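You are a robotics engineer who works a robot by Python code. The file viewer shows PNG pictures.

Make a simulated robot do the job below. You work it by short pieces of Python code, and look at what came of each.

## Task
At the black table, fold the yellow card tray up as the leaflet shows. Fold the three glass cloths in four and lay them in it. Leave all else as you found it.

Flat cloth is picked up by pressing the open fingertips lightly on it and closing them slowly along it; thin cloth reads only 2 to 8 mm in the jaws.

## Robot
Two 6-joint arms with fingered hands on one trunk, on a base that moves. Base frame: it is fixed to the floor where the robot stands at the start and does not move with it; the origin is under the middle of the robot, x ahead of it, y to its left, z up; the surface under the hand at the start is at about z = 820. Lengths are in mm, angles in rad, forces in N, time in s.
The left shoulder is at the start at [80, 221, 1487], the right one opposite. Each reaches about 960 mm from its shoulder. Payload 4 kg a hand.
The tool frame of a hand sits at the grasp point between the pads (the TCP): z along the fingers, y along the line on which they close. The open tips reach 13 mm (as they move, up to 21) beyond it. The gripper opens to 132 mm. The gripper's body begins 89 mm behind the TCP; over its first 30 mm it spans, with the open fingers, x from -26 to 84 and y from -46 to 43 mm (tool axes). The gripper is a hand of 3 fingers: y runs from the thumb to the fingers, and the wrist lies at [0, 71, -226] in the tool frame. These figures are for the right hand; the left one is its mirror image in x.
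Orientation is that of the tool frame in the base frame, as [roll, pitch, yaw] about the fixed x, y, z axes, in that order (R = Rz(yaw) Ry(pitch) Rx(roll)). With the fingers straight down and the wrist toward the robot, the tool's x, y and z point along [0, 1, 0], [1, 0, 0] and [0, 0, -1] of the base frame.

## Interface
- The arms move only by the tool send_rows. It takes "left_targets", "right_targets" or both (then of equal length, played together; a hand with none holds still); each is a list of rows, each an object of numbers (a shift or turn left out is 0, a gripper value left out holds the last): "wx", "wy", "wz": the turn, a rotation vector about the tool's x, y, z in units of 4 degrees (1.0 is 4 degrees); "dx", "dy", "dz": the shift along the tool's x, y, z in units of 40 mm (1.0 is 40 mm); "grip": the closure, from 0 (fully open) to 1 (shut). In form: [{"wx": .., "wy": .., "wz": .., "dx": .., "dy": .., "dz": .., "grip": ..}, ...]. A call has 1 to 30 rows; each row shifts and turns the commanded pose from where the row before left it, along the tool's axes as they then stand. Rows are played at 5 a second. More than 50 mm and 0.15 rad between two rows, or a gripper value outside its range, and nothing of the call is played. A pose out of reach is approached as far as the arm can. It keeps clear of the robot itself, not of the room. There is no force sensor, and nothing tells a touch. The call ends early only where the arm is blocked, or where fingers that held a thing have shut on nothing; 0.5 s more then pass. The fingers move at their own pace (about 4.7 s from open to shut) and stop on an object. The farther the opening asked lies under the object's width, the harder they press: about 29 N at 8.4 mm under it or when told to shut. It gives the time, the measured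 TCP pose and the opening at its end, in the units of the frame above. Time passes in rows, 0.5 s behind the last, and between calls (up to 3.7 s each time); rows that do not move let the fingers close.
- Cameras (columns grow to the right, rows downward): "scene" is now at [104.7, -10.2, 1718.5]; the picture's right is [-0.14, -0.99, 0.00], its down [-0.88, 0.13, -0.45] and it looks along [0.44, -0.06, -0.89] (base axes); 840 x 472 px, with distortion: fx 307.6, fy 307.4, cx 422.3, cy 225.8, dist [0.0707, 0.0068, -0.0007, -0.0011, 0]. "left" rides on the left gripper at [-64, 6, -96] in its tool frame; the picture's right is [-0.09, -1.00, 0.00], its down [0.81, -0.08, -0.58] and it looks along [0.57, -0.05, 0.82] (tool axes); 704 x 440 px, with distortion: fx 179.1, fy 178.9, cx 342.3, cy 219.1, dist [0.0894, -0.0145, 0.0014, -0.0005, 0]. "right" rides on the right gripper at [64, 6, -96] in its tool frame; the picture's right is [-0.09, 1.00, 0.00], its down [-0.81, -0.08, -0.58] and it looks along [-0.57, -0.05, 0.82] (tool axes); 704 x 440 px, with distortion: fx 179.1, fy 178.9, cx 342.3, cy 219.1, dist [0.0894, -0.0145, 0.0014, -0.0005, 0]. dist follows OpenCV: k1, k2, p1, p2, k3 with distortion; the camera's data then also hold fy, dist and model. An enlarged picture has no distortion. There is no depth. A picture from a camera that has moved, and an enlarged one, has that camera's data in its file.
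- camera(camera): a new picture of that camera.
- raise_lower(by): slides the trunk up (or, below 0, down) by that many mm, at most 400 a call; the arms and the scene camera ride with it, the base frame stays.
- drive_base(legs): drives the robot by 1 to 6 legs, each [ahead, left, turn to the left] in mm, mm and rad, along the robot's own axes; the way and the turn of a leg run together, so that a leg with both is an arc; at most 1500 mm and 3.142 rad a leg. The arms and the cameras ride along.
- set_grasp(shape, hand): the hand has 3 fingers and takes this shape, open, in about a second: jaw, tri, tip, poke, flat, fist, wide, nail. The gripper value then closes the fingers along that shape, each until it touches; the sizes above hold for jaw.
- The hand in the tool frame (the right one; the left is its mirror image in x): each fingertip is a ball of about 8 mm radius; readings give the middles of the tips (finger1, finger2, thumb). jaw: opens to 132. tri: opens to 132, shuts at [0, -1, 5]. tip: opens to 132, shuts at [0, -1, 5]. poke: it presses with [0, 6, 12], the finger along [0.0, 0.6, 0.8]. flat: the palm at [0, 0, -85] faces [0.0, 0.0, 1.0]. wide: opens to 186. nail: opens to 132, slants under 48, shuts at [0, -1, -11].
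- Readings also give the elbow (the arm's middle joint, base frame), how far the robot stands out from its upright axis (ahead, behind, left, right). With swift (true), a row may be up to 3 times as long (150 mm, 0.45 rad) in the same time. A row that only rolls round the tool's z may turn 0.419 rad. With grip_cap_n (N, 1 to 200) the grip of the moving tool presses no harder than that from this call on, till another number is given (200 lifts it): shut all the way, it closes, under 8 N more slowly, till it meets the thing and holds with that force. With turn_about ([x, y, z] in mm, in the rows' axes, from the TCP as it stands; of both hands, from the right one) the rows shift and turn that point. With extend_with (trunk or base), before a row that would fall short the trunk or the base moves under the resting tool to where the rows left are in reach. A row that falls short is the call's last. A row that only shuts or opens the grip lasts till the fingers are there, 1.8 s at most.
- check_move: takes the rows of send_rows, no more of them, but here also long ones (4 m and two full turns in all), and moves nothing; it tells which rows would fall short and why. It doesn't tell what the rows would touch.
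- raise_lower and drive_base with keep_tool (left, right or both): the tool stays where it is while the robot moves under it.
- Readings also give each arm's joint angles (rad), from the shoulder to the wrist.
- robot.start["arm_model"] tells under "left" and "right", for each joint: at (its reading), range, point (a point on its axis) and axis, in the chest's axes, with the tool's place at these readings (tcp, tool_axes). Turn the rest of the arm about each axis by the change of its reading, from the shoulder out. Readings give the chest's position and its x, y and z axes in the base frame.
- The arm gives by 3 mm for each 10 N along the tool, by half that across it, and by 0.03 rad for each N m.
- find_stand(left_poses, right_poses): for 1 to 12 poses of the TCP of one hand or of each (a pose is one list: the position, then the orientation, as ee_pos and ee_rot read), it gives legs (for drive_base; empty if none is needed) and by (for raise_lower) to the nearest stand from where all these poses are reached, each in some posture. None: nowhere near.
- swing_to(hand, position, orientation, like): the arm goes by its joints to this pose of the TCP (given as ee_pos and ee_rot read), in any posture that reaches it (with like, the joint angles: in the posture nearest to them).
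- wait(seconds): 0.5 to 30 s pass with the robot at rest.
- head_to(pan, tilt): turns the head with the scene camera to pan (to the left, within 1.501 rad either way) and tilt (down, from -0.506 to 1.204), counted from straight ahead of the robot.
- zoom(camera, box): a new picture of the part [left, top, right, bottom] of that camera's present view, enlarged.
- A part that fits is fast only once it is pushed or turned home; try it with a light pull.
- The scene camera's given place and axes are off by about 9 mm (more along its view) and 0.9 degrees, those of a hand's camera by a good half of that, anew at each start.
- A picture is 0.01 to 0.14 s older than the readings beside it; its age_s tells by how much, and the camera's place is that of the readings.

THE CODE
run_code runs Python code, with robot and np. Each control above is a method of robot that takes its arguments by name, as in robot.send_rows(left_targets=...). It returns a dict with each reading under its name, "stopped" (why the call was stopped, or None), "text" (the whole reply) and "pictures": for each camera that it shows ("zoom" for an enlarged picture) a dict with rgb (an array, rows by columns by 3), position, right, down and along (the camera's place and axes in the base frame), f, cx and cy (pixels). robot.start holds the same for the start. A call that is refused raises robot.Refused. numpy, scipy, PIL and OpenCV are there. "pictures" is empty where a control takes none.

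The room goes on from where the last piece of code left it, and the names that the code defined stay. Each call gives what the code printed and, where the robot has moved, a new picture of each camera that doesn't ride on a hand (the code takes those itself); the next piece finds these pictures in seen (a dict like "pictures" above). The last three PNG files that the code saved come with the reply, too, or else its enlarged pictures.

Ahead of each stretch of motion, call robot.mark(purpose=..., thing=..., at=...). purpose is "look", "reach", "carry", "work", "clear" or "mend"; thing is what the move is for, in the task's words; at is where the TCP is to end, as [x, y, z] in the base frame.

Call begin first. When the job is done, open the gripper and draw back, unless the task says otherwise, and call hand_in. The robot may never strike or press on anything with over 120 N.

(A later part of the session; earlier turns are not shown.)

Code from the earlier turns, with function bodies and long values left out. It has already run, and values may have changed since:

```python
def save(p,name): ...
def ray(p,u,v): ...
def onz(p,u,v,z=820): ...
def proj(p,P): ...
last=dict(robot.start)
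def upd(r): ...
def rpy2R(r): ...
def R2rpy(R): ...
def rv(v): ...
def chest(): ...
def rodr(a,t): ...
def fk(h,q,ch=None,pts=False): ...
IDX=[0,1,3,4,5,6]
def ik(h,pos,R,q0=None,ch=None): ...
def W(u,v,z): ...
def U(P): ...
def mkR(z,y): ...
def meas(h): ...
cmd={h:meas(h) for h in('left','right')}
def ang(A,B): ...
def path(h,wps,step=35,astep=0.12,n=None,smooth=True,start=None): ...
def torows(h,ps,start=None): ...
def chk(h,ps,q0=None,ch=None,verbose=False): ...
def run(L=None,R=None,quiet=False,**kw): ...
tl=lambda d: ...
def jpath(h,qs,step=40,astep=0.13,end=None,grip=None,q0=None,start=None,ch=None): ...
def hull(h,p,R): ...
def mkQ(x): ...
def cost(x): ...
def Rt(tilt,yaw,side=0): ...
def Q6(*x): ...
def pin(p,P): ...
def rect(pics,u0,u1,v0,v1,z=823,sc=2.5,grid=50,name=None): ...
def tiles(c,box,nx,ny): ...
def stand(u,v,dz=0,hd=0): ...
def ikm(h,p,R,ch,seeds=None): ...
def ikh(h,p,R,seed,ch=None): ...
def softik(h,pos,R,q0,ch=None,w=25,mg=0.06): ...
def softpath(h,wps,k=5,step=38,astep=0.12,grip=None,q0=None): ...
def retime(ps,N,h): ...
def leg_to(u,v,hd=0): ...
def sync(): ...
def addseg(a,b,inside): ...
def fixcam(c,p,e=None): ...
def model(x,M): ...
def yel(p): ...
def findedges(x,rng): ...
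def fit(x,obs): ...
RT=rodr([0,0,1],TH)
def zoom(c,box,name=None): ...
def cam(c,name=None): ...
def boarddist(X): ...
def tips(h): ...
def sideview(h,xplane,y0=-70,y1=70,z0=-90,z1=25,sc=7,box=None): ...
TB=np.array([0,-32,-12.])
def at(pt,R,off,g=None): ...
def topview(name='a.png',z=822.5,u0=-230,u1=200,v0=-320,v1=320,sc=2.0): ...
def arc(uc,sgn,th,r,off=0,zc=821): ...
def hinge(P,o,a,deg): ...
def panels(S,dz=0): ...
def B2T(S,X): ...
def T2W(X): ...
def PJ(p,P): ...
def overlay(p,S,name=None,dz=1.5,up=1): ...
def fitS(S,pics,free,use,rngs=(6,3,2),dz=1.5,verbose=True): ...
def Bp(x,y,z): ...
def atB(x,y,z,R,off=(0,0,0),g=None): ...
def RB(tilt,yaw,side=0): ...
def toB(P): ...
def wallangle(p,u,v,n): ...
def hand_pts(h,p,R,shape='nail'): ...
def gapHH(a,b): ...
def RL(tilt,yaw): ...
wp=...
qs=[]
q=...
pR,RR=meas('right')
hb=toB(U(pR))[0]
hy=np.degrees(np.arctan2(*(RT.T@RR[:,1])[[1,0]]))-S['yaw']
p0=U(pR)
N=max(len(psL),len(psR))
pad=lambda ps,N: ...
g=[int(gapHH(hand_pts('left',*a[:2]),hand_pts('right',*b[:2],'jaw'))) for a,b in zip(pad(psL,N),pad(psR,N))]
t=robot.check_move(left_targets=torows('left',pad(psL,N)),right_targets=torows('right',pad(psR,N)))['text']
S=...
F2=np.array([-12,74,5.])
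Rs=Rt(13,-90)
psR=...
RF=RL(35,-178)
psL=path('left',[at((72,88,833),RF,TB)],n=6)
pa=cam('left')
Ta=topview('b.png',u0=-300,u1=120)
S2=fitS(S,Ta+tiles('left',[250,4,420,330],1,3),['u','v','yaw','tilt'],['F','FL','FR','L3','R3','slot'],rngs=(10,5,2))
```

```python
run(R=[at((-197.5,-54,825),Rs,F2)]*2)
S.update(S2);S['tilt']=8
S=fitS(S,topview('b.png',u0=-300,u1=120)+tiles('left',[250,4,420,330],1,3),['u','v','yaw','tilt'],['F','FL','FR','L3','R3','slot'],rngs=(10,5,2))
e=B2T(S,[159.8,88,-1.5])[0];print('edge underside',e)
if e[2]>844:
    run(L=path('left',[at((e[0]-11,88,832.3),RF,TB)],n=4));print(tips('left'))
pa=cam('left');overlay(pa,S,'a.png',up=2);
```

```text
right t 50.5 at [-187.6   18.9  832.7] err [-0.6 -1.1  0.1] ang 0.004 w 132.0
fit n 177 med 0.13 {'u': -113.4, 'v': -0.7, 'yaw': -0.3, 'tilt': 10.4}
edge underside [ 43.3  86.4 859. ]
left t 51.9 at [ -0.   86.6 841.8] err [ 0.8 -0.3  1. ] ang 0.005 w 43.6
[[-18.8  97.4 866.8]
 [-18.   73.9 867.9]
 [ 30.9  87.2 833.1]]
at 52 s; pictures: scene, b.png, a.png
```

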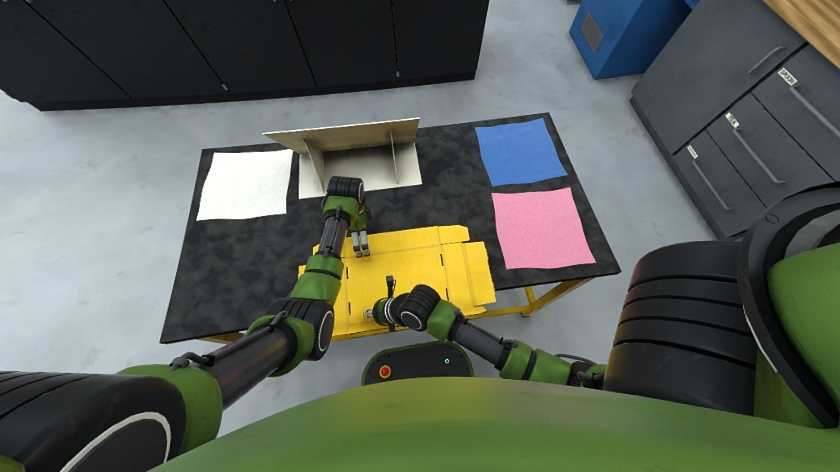

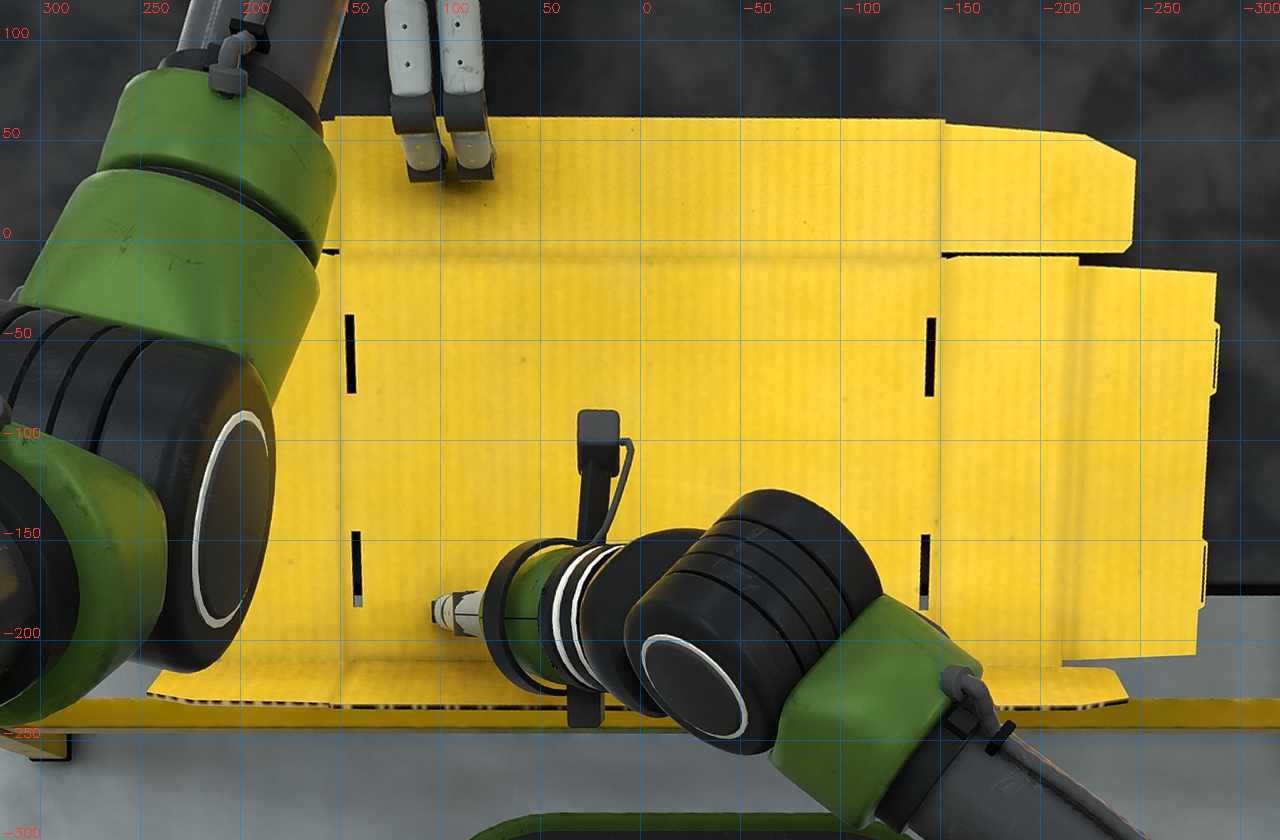

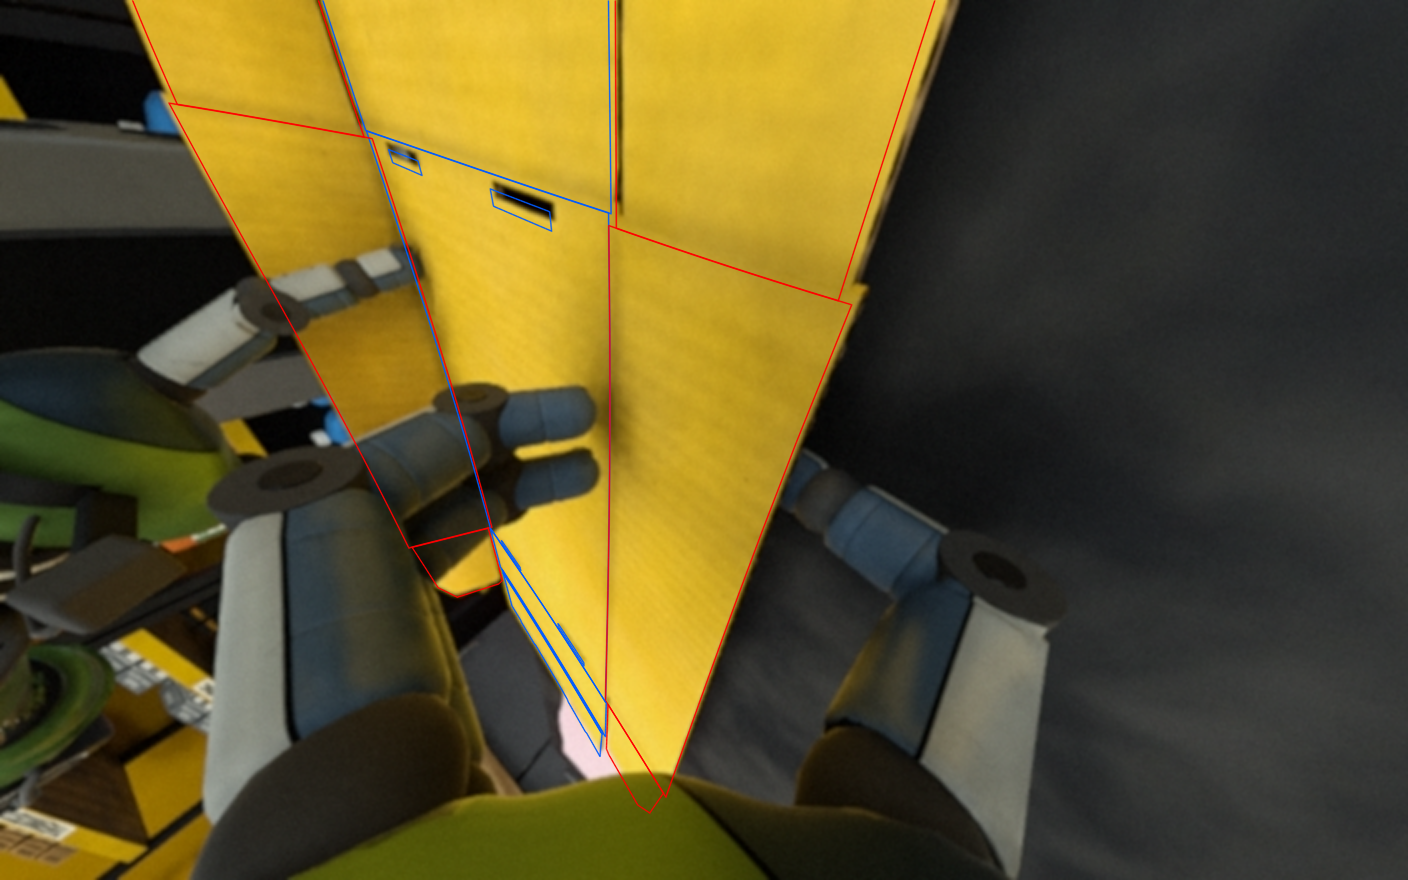

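```python
RHd=RL(1.2,-90)
hold=(W(-138,33,826.5),RHd,None)
psR=[at((-197.5,-54,z),Rs,F2) for z in(827,830)]
psR+=path('right',[at((-190,-52,842),Rs,F2),(W(-145,31,850),Rt(2,-90)),(W(-138,33,842),RHd)],n=6,start=psR[-1][:2])+[(W(-138,33,z),RHd,None) for z in(837,832,828,826.5)]
chk('right',psR)
robot.mark(purpose='work',thing='yellow card tray, far long wall',at=hold[0].tolist())
run(R=psR);print(tips('right'),tips('left'))
S['tilt']=0;S['F']=22
Ta=topview('b.png',u0=-300,u1=120);S=fitS(S,Ta,['u','v','yaw','F'],['F','FL','FR','L3','R3','slot'],rngs=(6,4,2))
overlay(cam('left'),S,'a.png',up=2)
ps=[]
for th in np.arange(28,136.1,9):
    r=np.interp(th,[28,70,136],[52,53,52]);u,z=arc(97,1,th,r,10)
    ps.append(atB(u,89,z,RL(np.interp(th,[28,100,136],[35,36,42]),-178),TB))
chk('left',ps);print([int(gapHH(hand_pts('left',*a[:2]),hand_pts('right',*meas('right'),'jaw'))) for a in ps])
```

```text
right rows 12 ik err 0.0 margin 0.69 max dq 0.06 end q [-0.68, -0.13, 1.65, 0.57, -1.12, 2.1]
right t 54.9 at [-137.5   33.2  835.4] err [0.5 0.2 8.9] ang 0.018 w 131.3
[[-125.8  -43.   831.5]
 [-149.5  -41.8  830.7]
 [-136.9  109.2  831. ]] [[-19.4  97.3 865.9]
 [-18.6  73.8 867.1]
 [ 31.9  88.4 832.3]]
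fit n 114 med 0.10 {'u': -110.1, 'v': -1.0, 'yaw': -0.3, 'F': 16.3}
left rows 13 ik err 0.0 margin 0.14 max dq 0.04 end q [-0.26, 0.13, 1.46, 0.01, -1.63, -2.84]
[38, 35, 31, 28, 26, 23, 20, 18, 17, 18, 17, 12, 8]
at 55 s; pictures: scene, b.png, a.png
```

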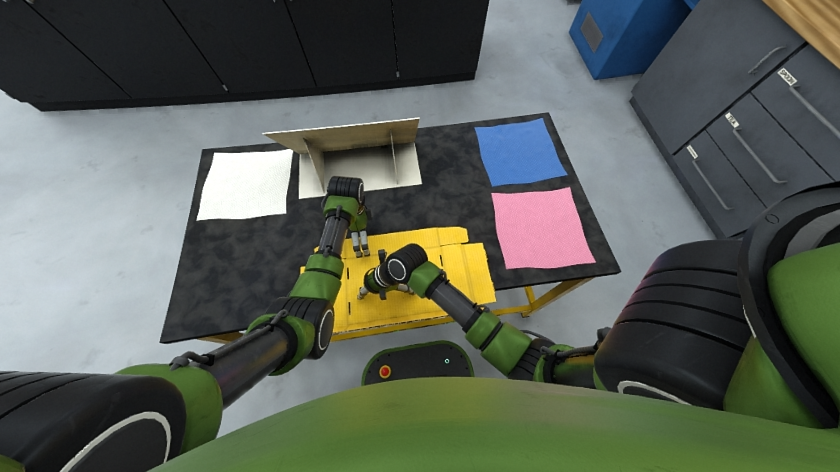

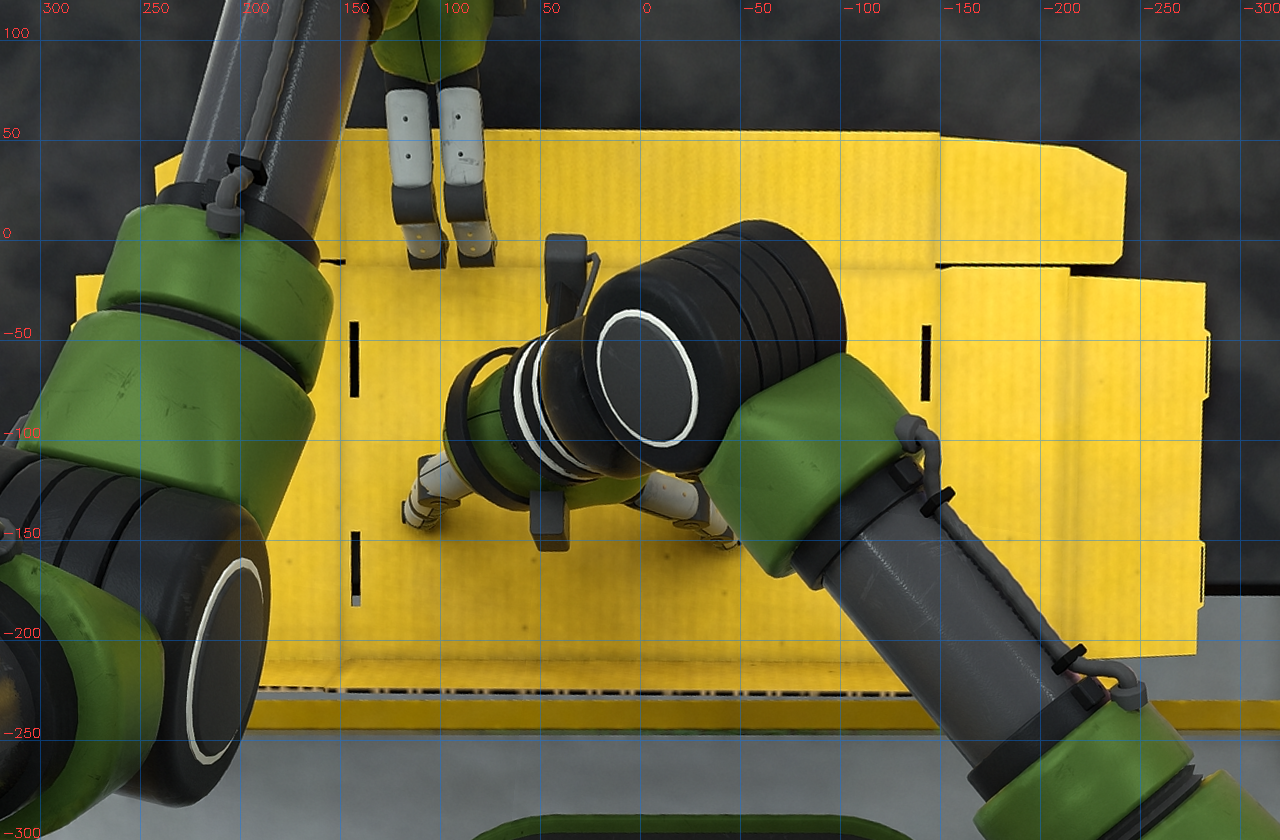

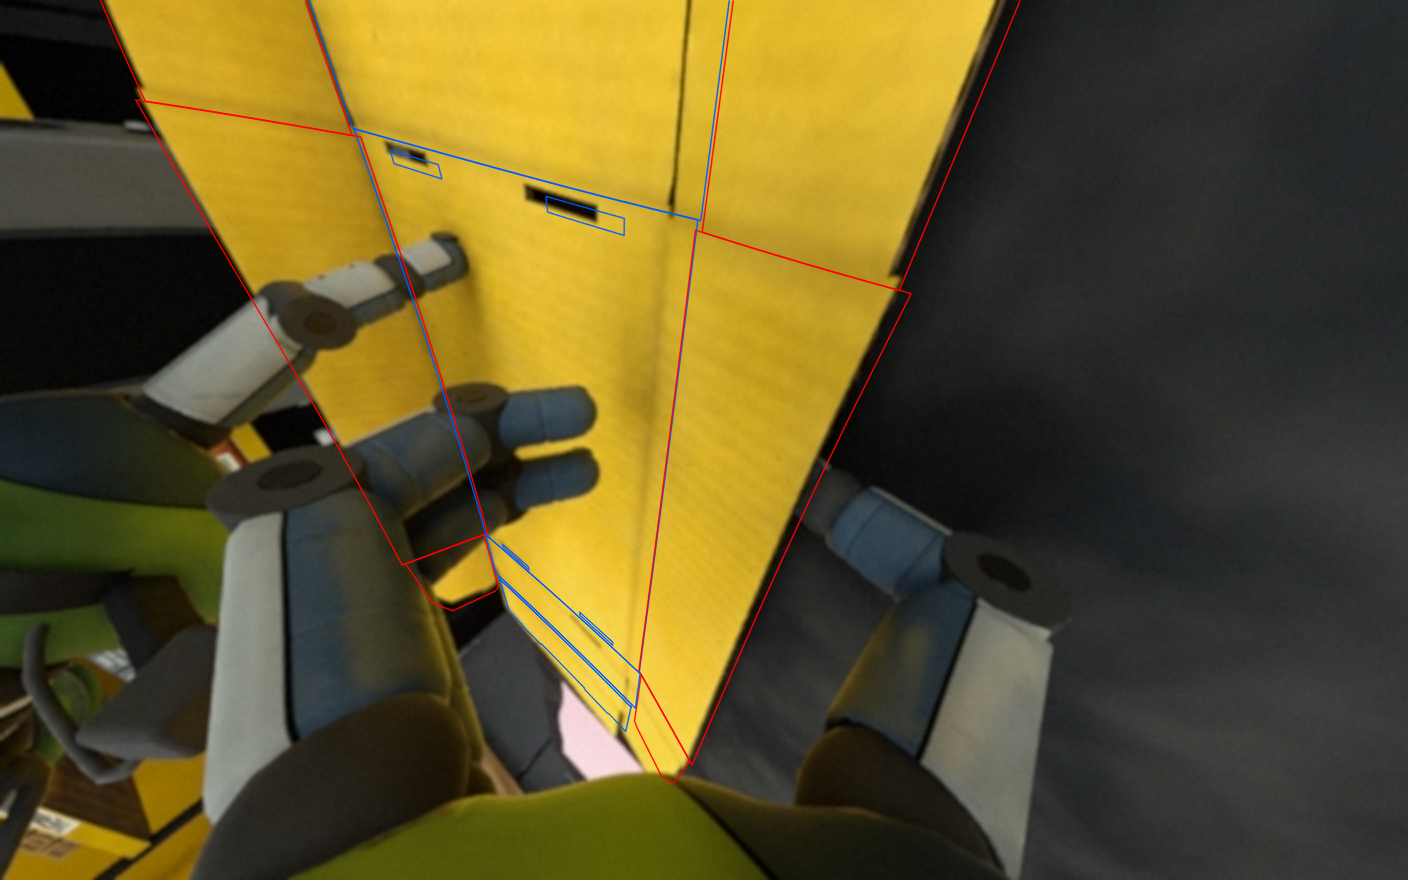

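```python
S['tilt']=2
Lt=tiles('left',[180,4,520,400],2,3)
S=fitS(S,Ta+Lt,['u','v','yaw','F','tilt'],['F','FL','FR','L3','R3','slot'],rngs=(6,4,2))
overlay(cam('left'),S,'a.png',up=2);print(last['right_fingertips'],last['left_fingertips'],last['right_joint angles'])
```

```text
fit n 262 med 0.18 {'u': -113.5, 'v': 0.3, 'yaw': -0.4, 'F': 8.6, 'tilt': 3.7}
[[11.7, 76.2, 4.2], [-12.0, 75.0, 4.9], [0.5, -76.0, 4.1]] [[-11.4, 29.3, -10.1], [12.1, 30.0, -11.0], [-0.6, -31.7, -11.9]] [-0.686, -0.15, 0.0, 1.688, 0.578, -1.124, 2.108]
at 55 s; pictures: a.png
```

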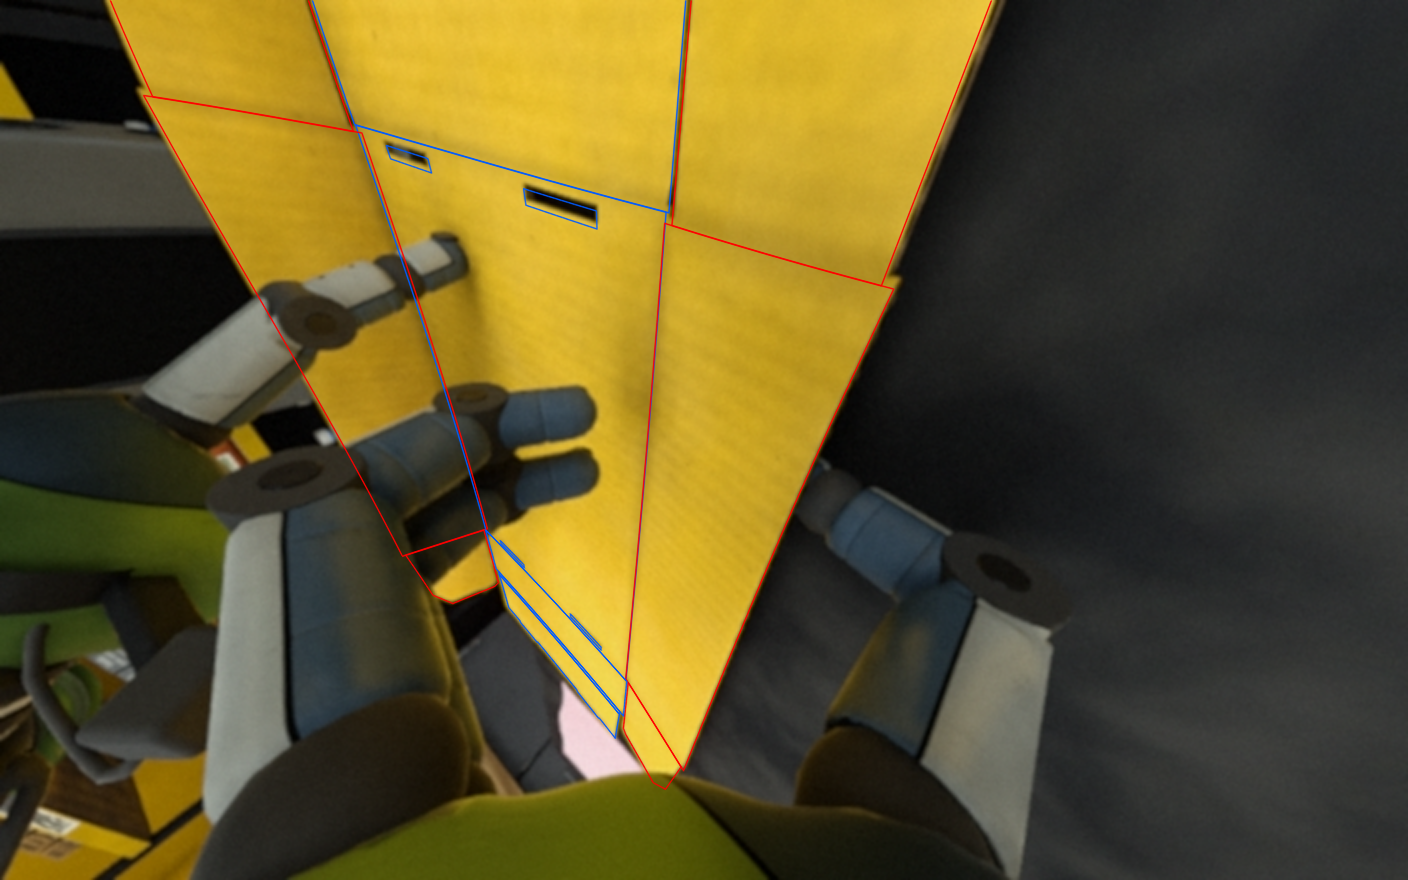

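```python
pl0,Rl0=cmd['left']
psR=path('right',[(W(-102,33,826.5),RHd)],n=5)
psL=path('left',[(pl0+RT@np.array([39,1,0.]),Rl0)],n=5)
run(L=psL,R=psR)
S.update(u=-78,tilt=0,F=20)
Ta=topview('b.png',u0=-260,u1=160);S=fitS(S,Ta+tiles('left',[180,4,520,400],2,3),['u','v','yaw','F'],['F','FL','FR','L3','R3','slot'],rngs=(6,4,2))
overlay(cam('left'),S,'a.png',up=2);print(toB(tips('right')),toB(tips('left')))
```

```text
left t 56.6 at [ 36.9  87.6 839.9] err [-1.3 -0.3 -0.9] ang 0.004 w 43.1
right t 56.6 at [-101.4   34.4  835.4] err [0.6 1.4 8.9] ang 0.015 w 131.6
fit n 210 med 0.18 {'u': -76.3, 'v': 3.3, 'yaw': -1.0, 'F': 20.4}
[[-12.8 -43.5 831.6]
 [-36.6 -43.  830.8]
 [-26.4 107.4 831.5]] [[ 93.1  96.6 865. ]
 [ 94.2  73.2 866.2]
 [143.8  87.5 831.2]]
at 57 s; pictures: scene, b.png, a.png
```

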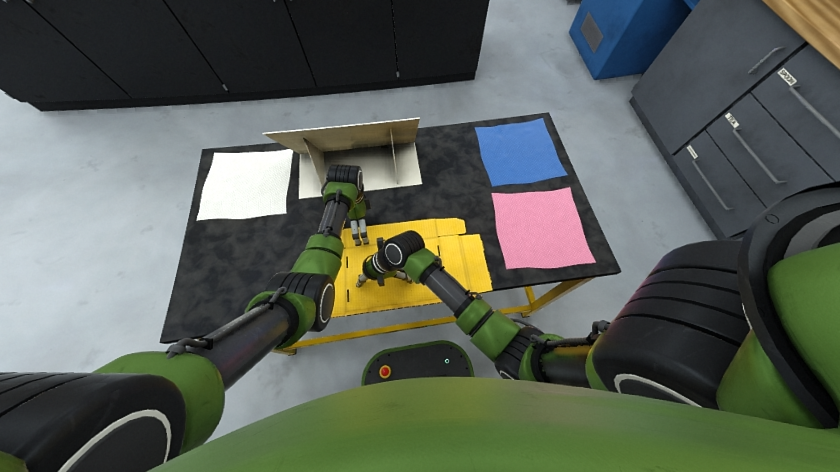

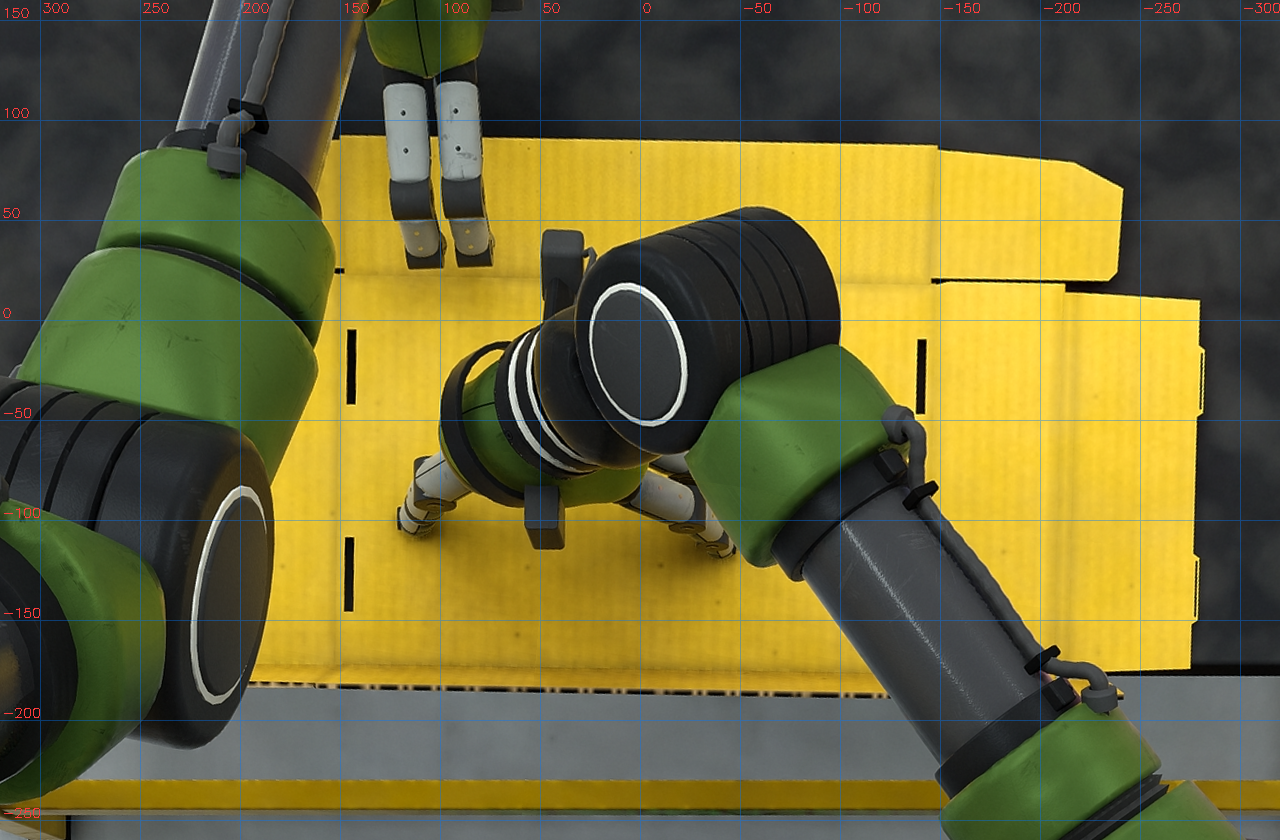

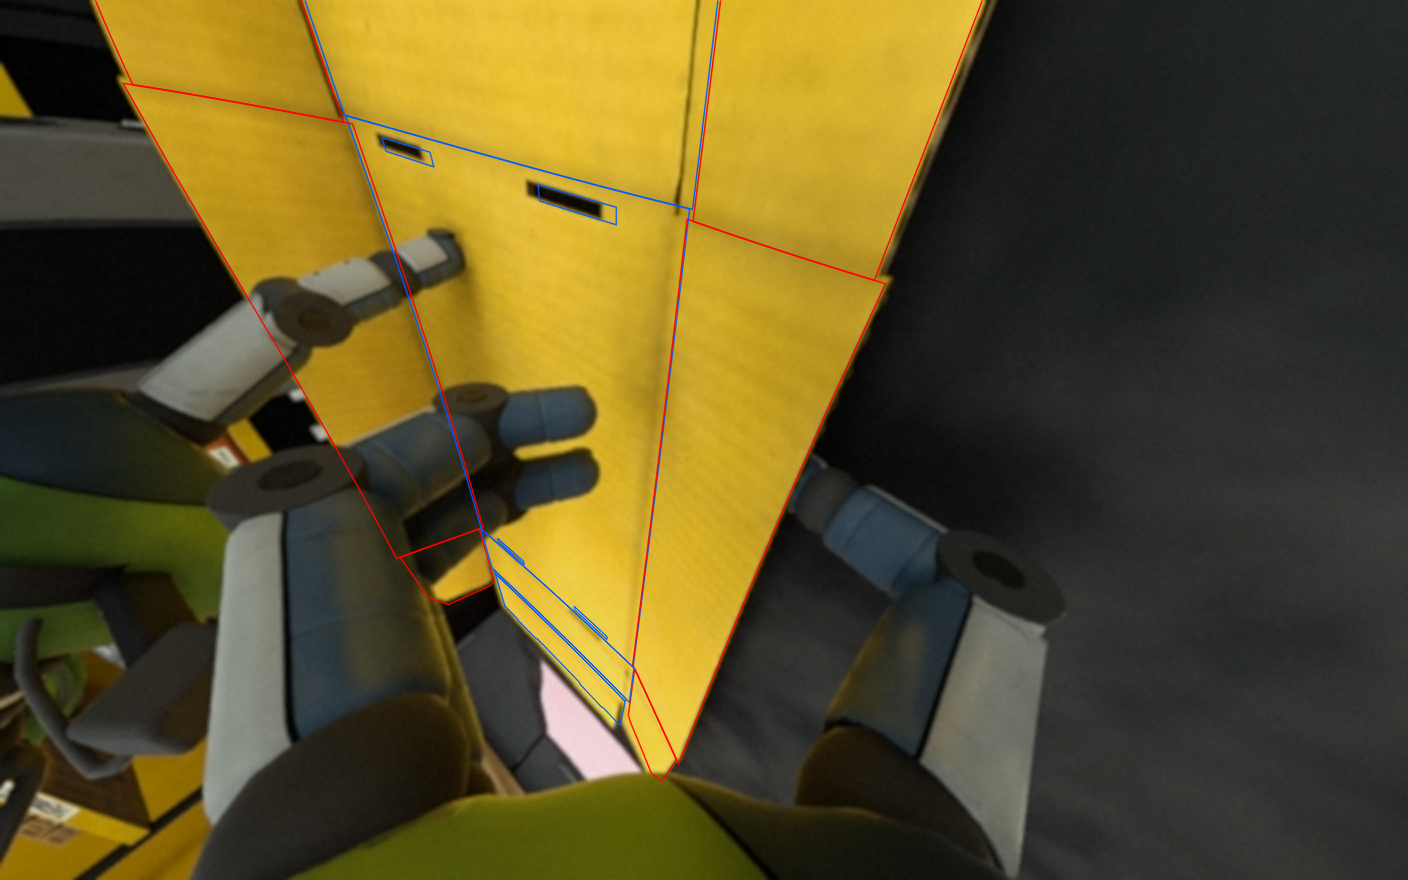

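```python
S['u']=-77.5
ps=[]
for th in np.arange(28,109,8):
    r=np.interp(th,[28,70,136],[52,54,53]);u,z=arc(97,1,th,r,10)
    ps.append(atB(u,89,z,RL(np.interp(th,[28,100,136],[35,36,42]),-178),TB))
ps+=[ps[-1]]
run(L=ps);print(toB(tips('right')),toB(tips('left')))
S['F']=104
Ta=topview('b.png',u0=-260,u1=160);S=fitS(S,Ta+tiles('left',[180,4,520,400],2,3),['u','v','yaw'],['L3','R3','slot'],rngs=(8,4,2))
overlay(cam('left'),S,'a.png',up=2);
```

```text
left t 59.5 at [-14.6  89.4 888. ] err [ 4.1 -0.2  3.2] ang 0.014 w 41.8
[[-11.3 -43.1 829.6]
 [-35.1 -42.5 828.9]
 [-25.7 106.3 830. ]] [[ 43.4  97.7 913.6]
 [ 44.5  74.2 914.7]
 [ 92.4  88.2 881.1]]
fit n 103 med 0.52 {'u': -78.1, 'v': 3.1, 'yaw': -1.0}
at 60 s; pictures: scene, b.png, a.png
```

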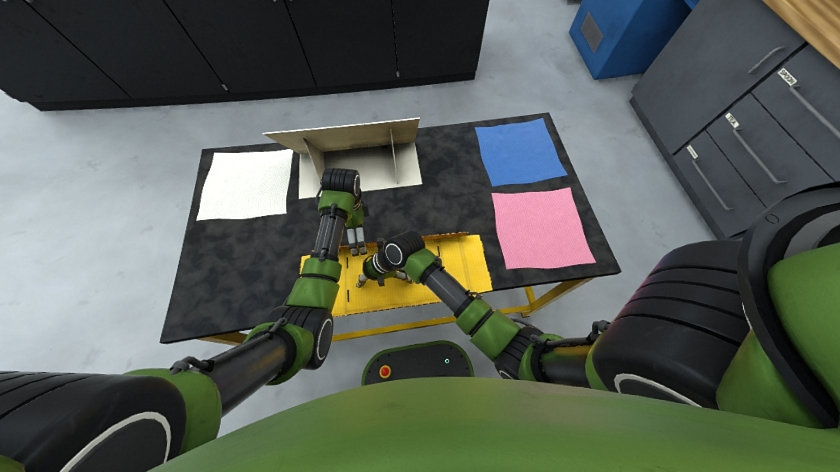

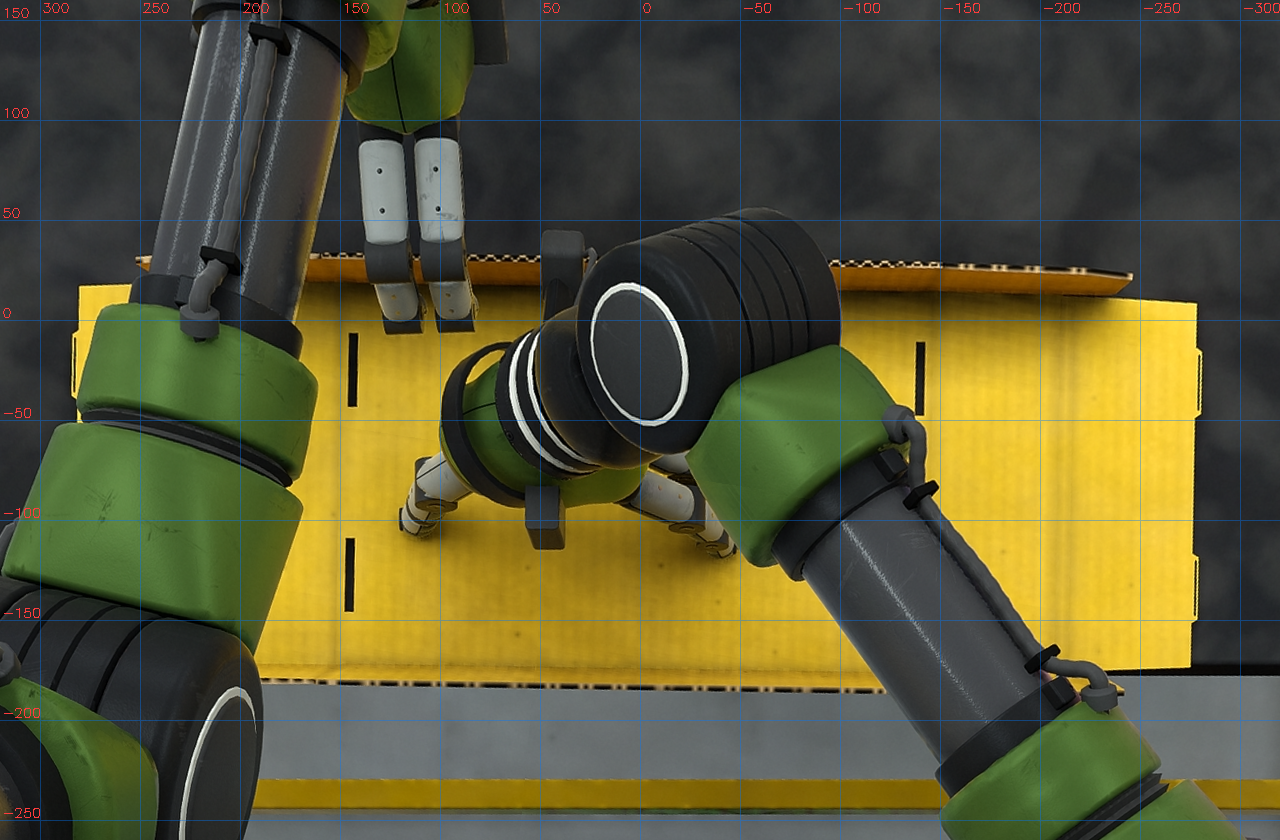

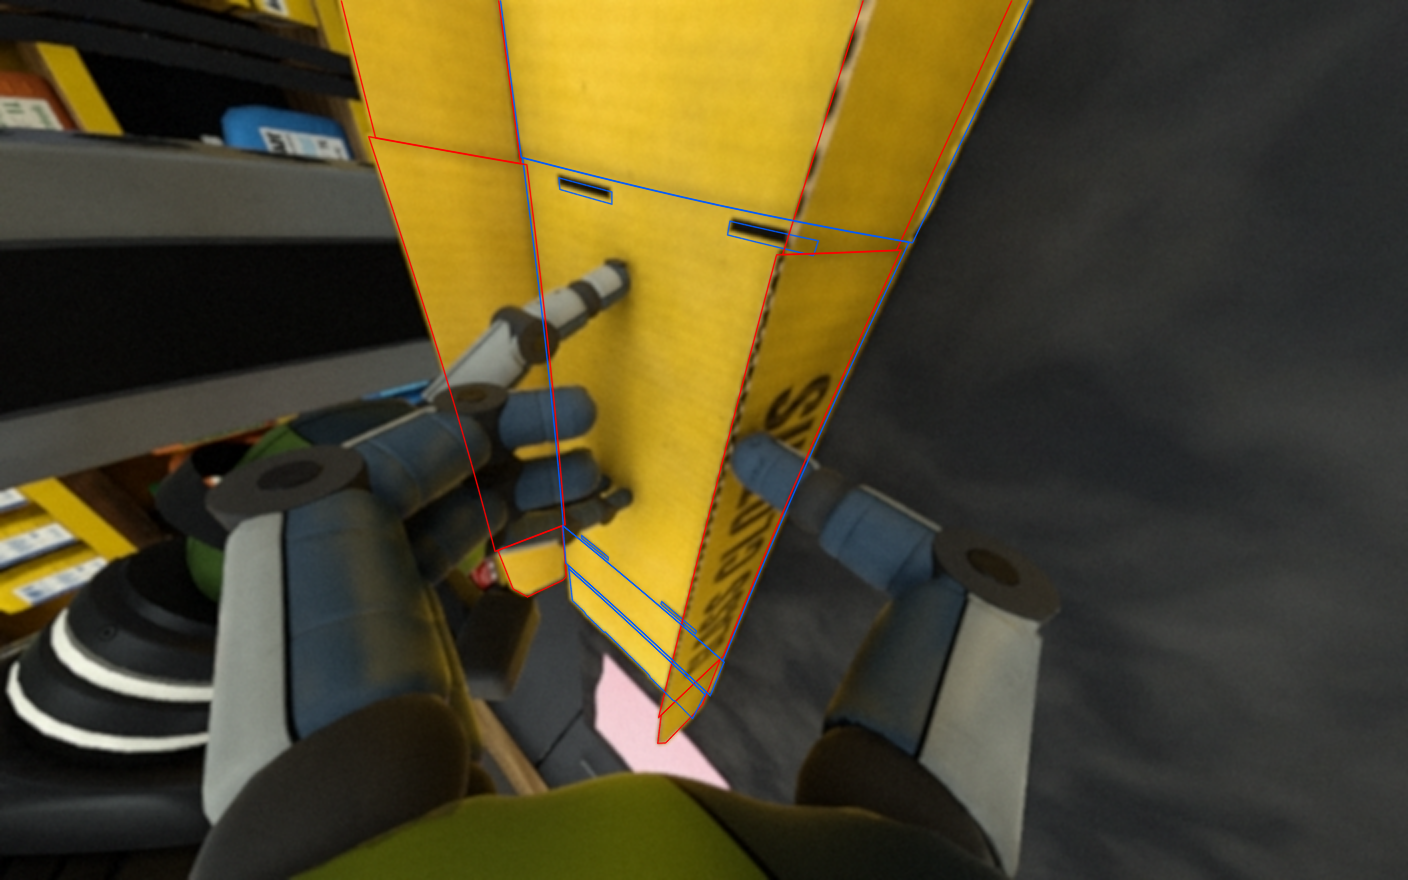

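```python
ps=[]
for th,r in ((114,49),(122,47.5),(130,47),(138,47),(145,47)):
    u,z=arc(97,1,th,r,10)
    ps.append(atB(u,89,z,RL(np.interp(th,[28,100,136],[35,36,42]),-178),TB))
ps+=[ps[-1]]
print([int(gapHH(hand_pts('left',*a[:2]),hand_pts('right',*meas('right'),'jaw'))) for a in ps])
run(L=ps);print(toB(tips('right')),toB(tips('left')))
S['F']=135
overlay(cam('left'),S,'a.png',up=2);
```

```text
[18, 14, 11, 7, 3, 3]
left t 61.2 at [-38.6  89.5 874.2] err [ 5.6 -0.4  5.6] ang 0.022 w 43.3
[[-10.5 -42.3 829.6]
 [-34.3 -41.8 828.9]
 [-24.3 106.7 829.5]] [[ 21.9  97.7 901. ]
 [ 23.1  74.2 902.1]
 [ 68.6  88.5 863.9]]
at 61 s; pictures: scene, a.png
```

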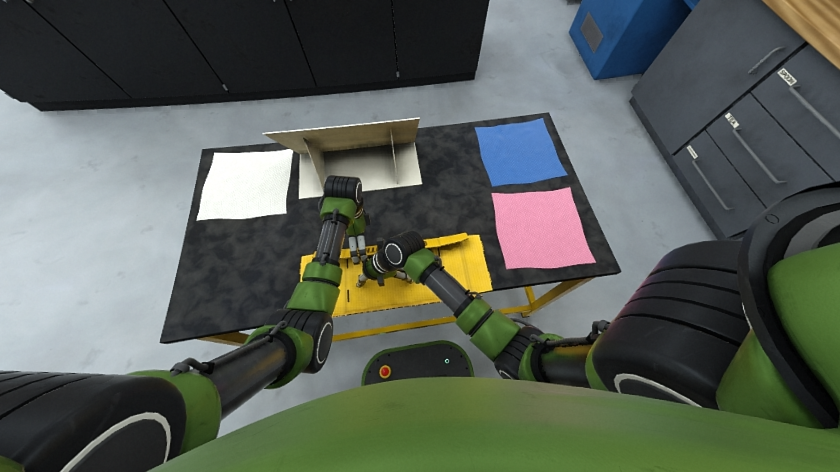

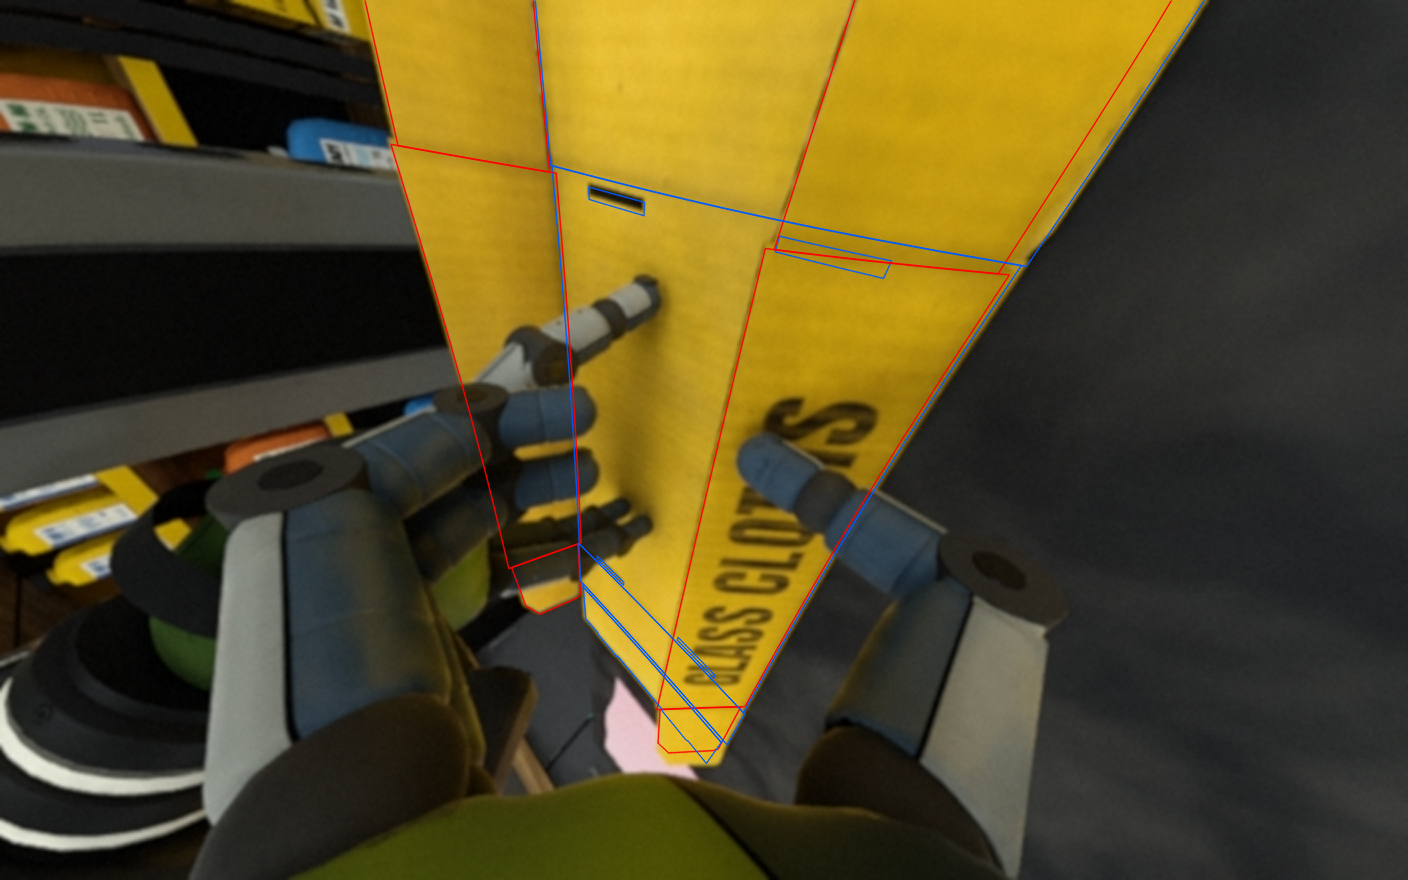

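```python
def earpt(n,m,th,phi,s=62,h=36,off=10):
    su=-1 if n=='N' else 1;sv=1 if m=='L' else -1
    X=np.array([[su*(97+h),sv*(145.5+s),-off]])
    X=hinge(hinge(X,np.array([0,sv*145.5,0]),[sv,0,0],phi),np.array([su*97,0,0]),[0,-su,0],th)
    return B2T(S,X)[0]
def RLB(tilt,yaw): return RL(tilt,yaw+S['yaw'])
# release
rel=[]
for th in (128,108,88,70,56):
    u,z=arc(97,1,th,49,10);rel.append(atB(u,89 if th>60 else 100,z,RL(42,-177),TB))
app=path('left',[atB(136,150,851,RLB(46,-155),TB),at(earpt('F','L',71,0,off=17),RLB(50,-135),TB)],start=rel[-1][:2],step=30,astep=0.12)
earF=[at(earpt('F','L',np.interp(f,[0,40,130],[73,77,72]),f),RLB(50,np.interp(f,[0,130],[-135,-92])),TB) for f in np.arange(0,132.1,12)]
q=chk('left',rel+app+earF)
earN=[at(earpt('N','L',np.interp(f,[0,40,130],[73,77,72]),f),RLB(50,np.interp(f,[0,130],[-58,-88])),TB) for f in np.arange(0,132.1,12)]
back=[at(earpt('F','L',71,f),RLB(50,-92),TB) for f in(112,92,72,58)]
over=path('left',[atB(10,212,893,RLB(50,-82),TB),atB(-100,212,903,RLB(50,-66),TB),atB(-136,209,885,RLB(50,-60),TB),at(earpt('N','L',71,0,off=17),RLB(50,-58),TB)],start=back[-1][:2],step=30)
chk('left',back+over+earN,q0=q)
holdR=atB(0,-55,828,RLB(0.5,-90))
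print([int(gapHH(hand_pts('left',*a[:2]),hand_pts('right',*holdR[:2],'jaw'))) for a in earF+earN])
print(len(rel),len(app),[toB(U(a[0]+a[1]@TB))[0].round().tolist() for a in (app+earF)[::2]])
```

```text
left rows 24 ik err 0.0 margin 0.10 max dq 0.10 end q [0.02, -0.01, 1.61, 0.17, -1.62, -1.64]
left rows 24 ik err 0.0 margin 0.30 max dq 0.13 end q [0.04, -0.33, 1.91, 0.17, -1.59, -1.59]
[168, 164, 158, 150, 141, 131, 121, 110, 98, 86, 77, 70, 170, 165, 159, 151, 142, 133, 121, 109, 97, 86, 77, 70]
5 7 [[135.0, 113.0, 854.0], [137.0, 141.0, 851.0], [133.0, 172.0, 850.0], [125.0, 208.0, 849.0], [104.0, 208.0, 856.0], [78.0, 202.0, 862.0], [59.0, 185.0, 868.0], [48.0, 162.0, 872.0], [48.0, 136.0, 873.0], [58.0, 111.0, 871.0]]
at 61 s; pictures: none, as the robot has not moved
```

```python
cR=cmd['right'];p0=U(cR[0])
psR=[(cR[0],cR[1],None)]*5+[(W(p0[0],p0[1],834),cR[1],None)]
psR+=path('right',[(W(p0[0]+3,p0[1]-10,843),cR[1]),atB(0,-50,843,holdR[1]),atB(0,-55,835,holdR[1])],n=5,start=psR[-1][:2])+[holdR]
chk('right',psR)
robot.mark(purpose='reach',thing='yellow card tray, far left ear',at=app[-1][0].tolist())
run(L=rel+app,R=psR)
S['F']=70
Ta=topview('b.png',u0=-260,u1=160);S=fitS(S,Ta,['u','v','yaw'],['L3','R3','slot'],rngs=(6,4,2))
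overlay(cam('left'),S,'a.png',up=2);
```

```text
right rows 12 ik err 0.0 margin 0.70 max dq 0.06 end q [-0.36, -0.12, 1.63, 0.66, -1.29, 1.83]
left t 64.2 at [ 28.8 188.3 866.9] err [0.  0.5 0.8] ang 0.003 w 44.2
right t 64.2 at [-79.4 -51.5 833.4] err [-0.4  0.5  5.4] ang 0.003 w 131.3
fit n 20 med 0.15 {'u': -76.1, 'v': 2.0, 'yaw': -0.5}
at 64 s; pictures: scene, b.png, a.png
```

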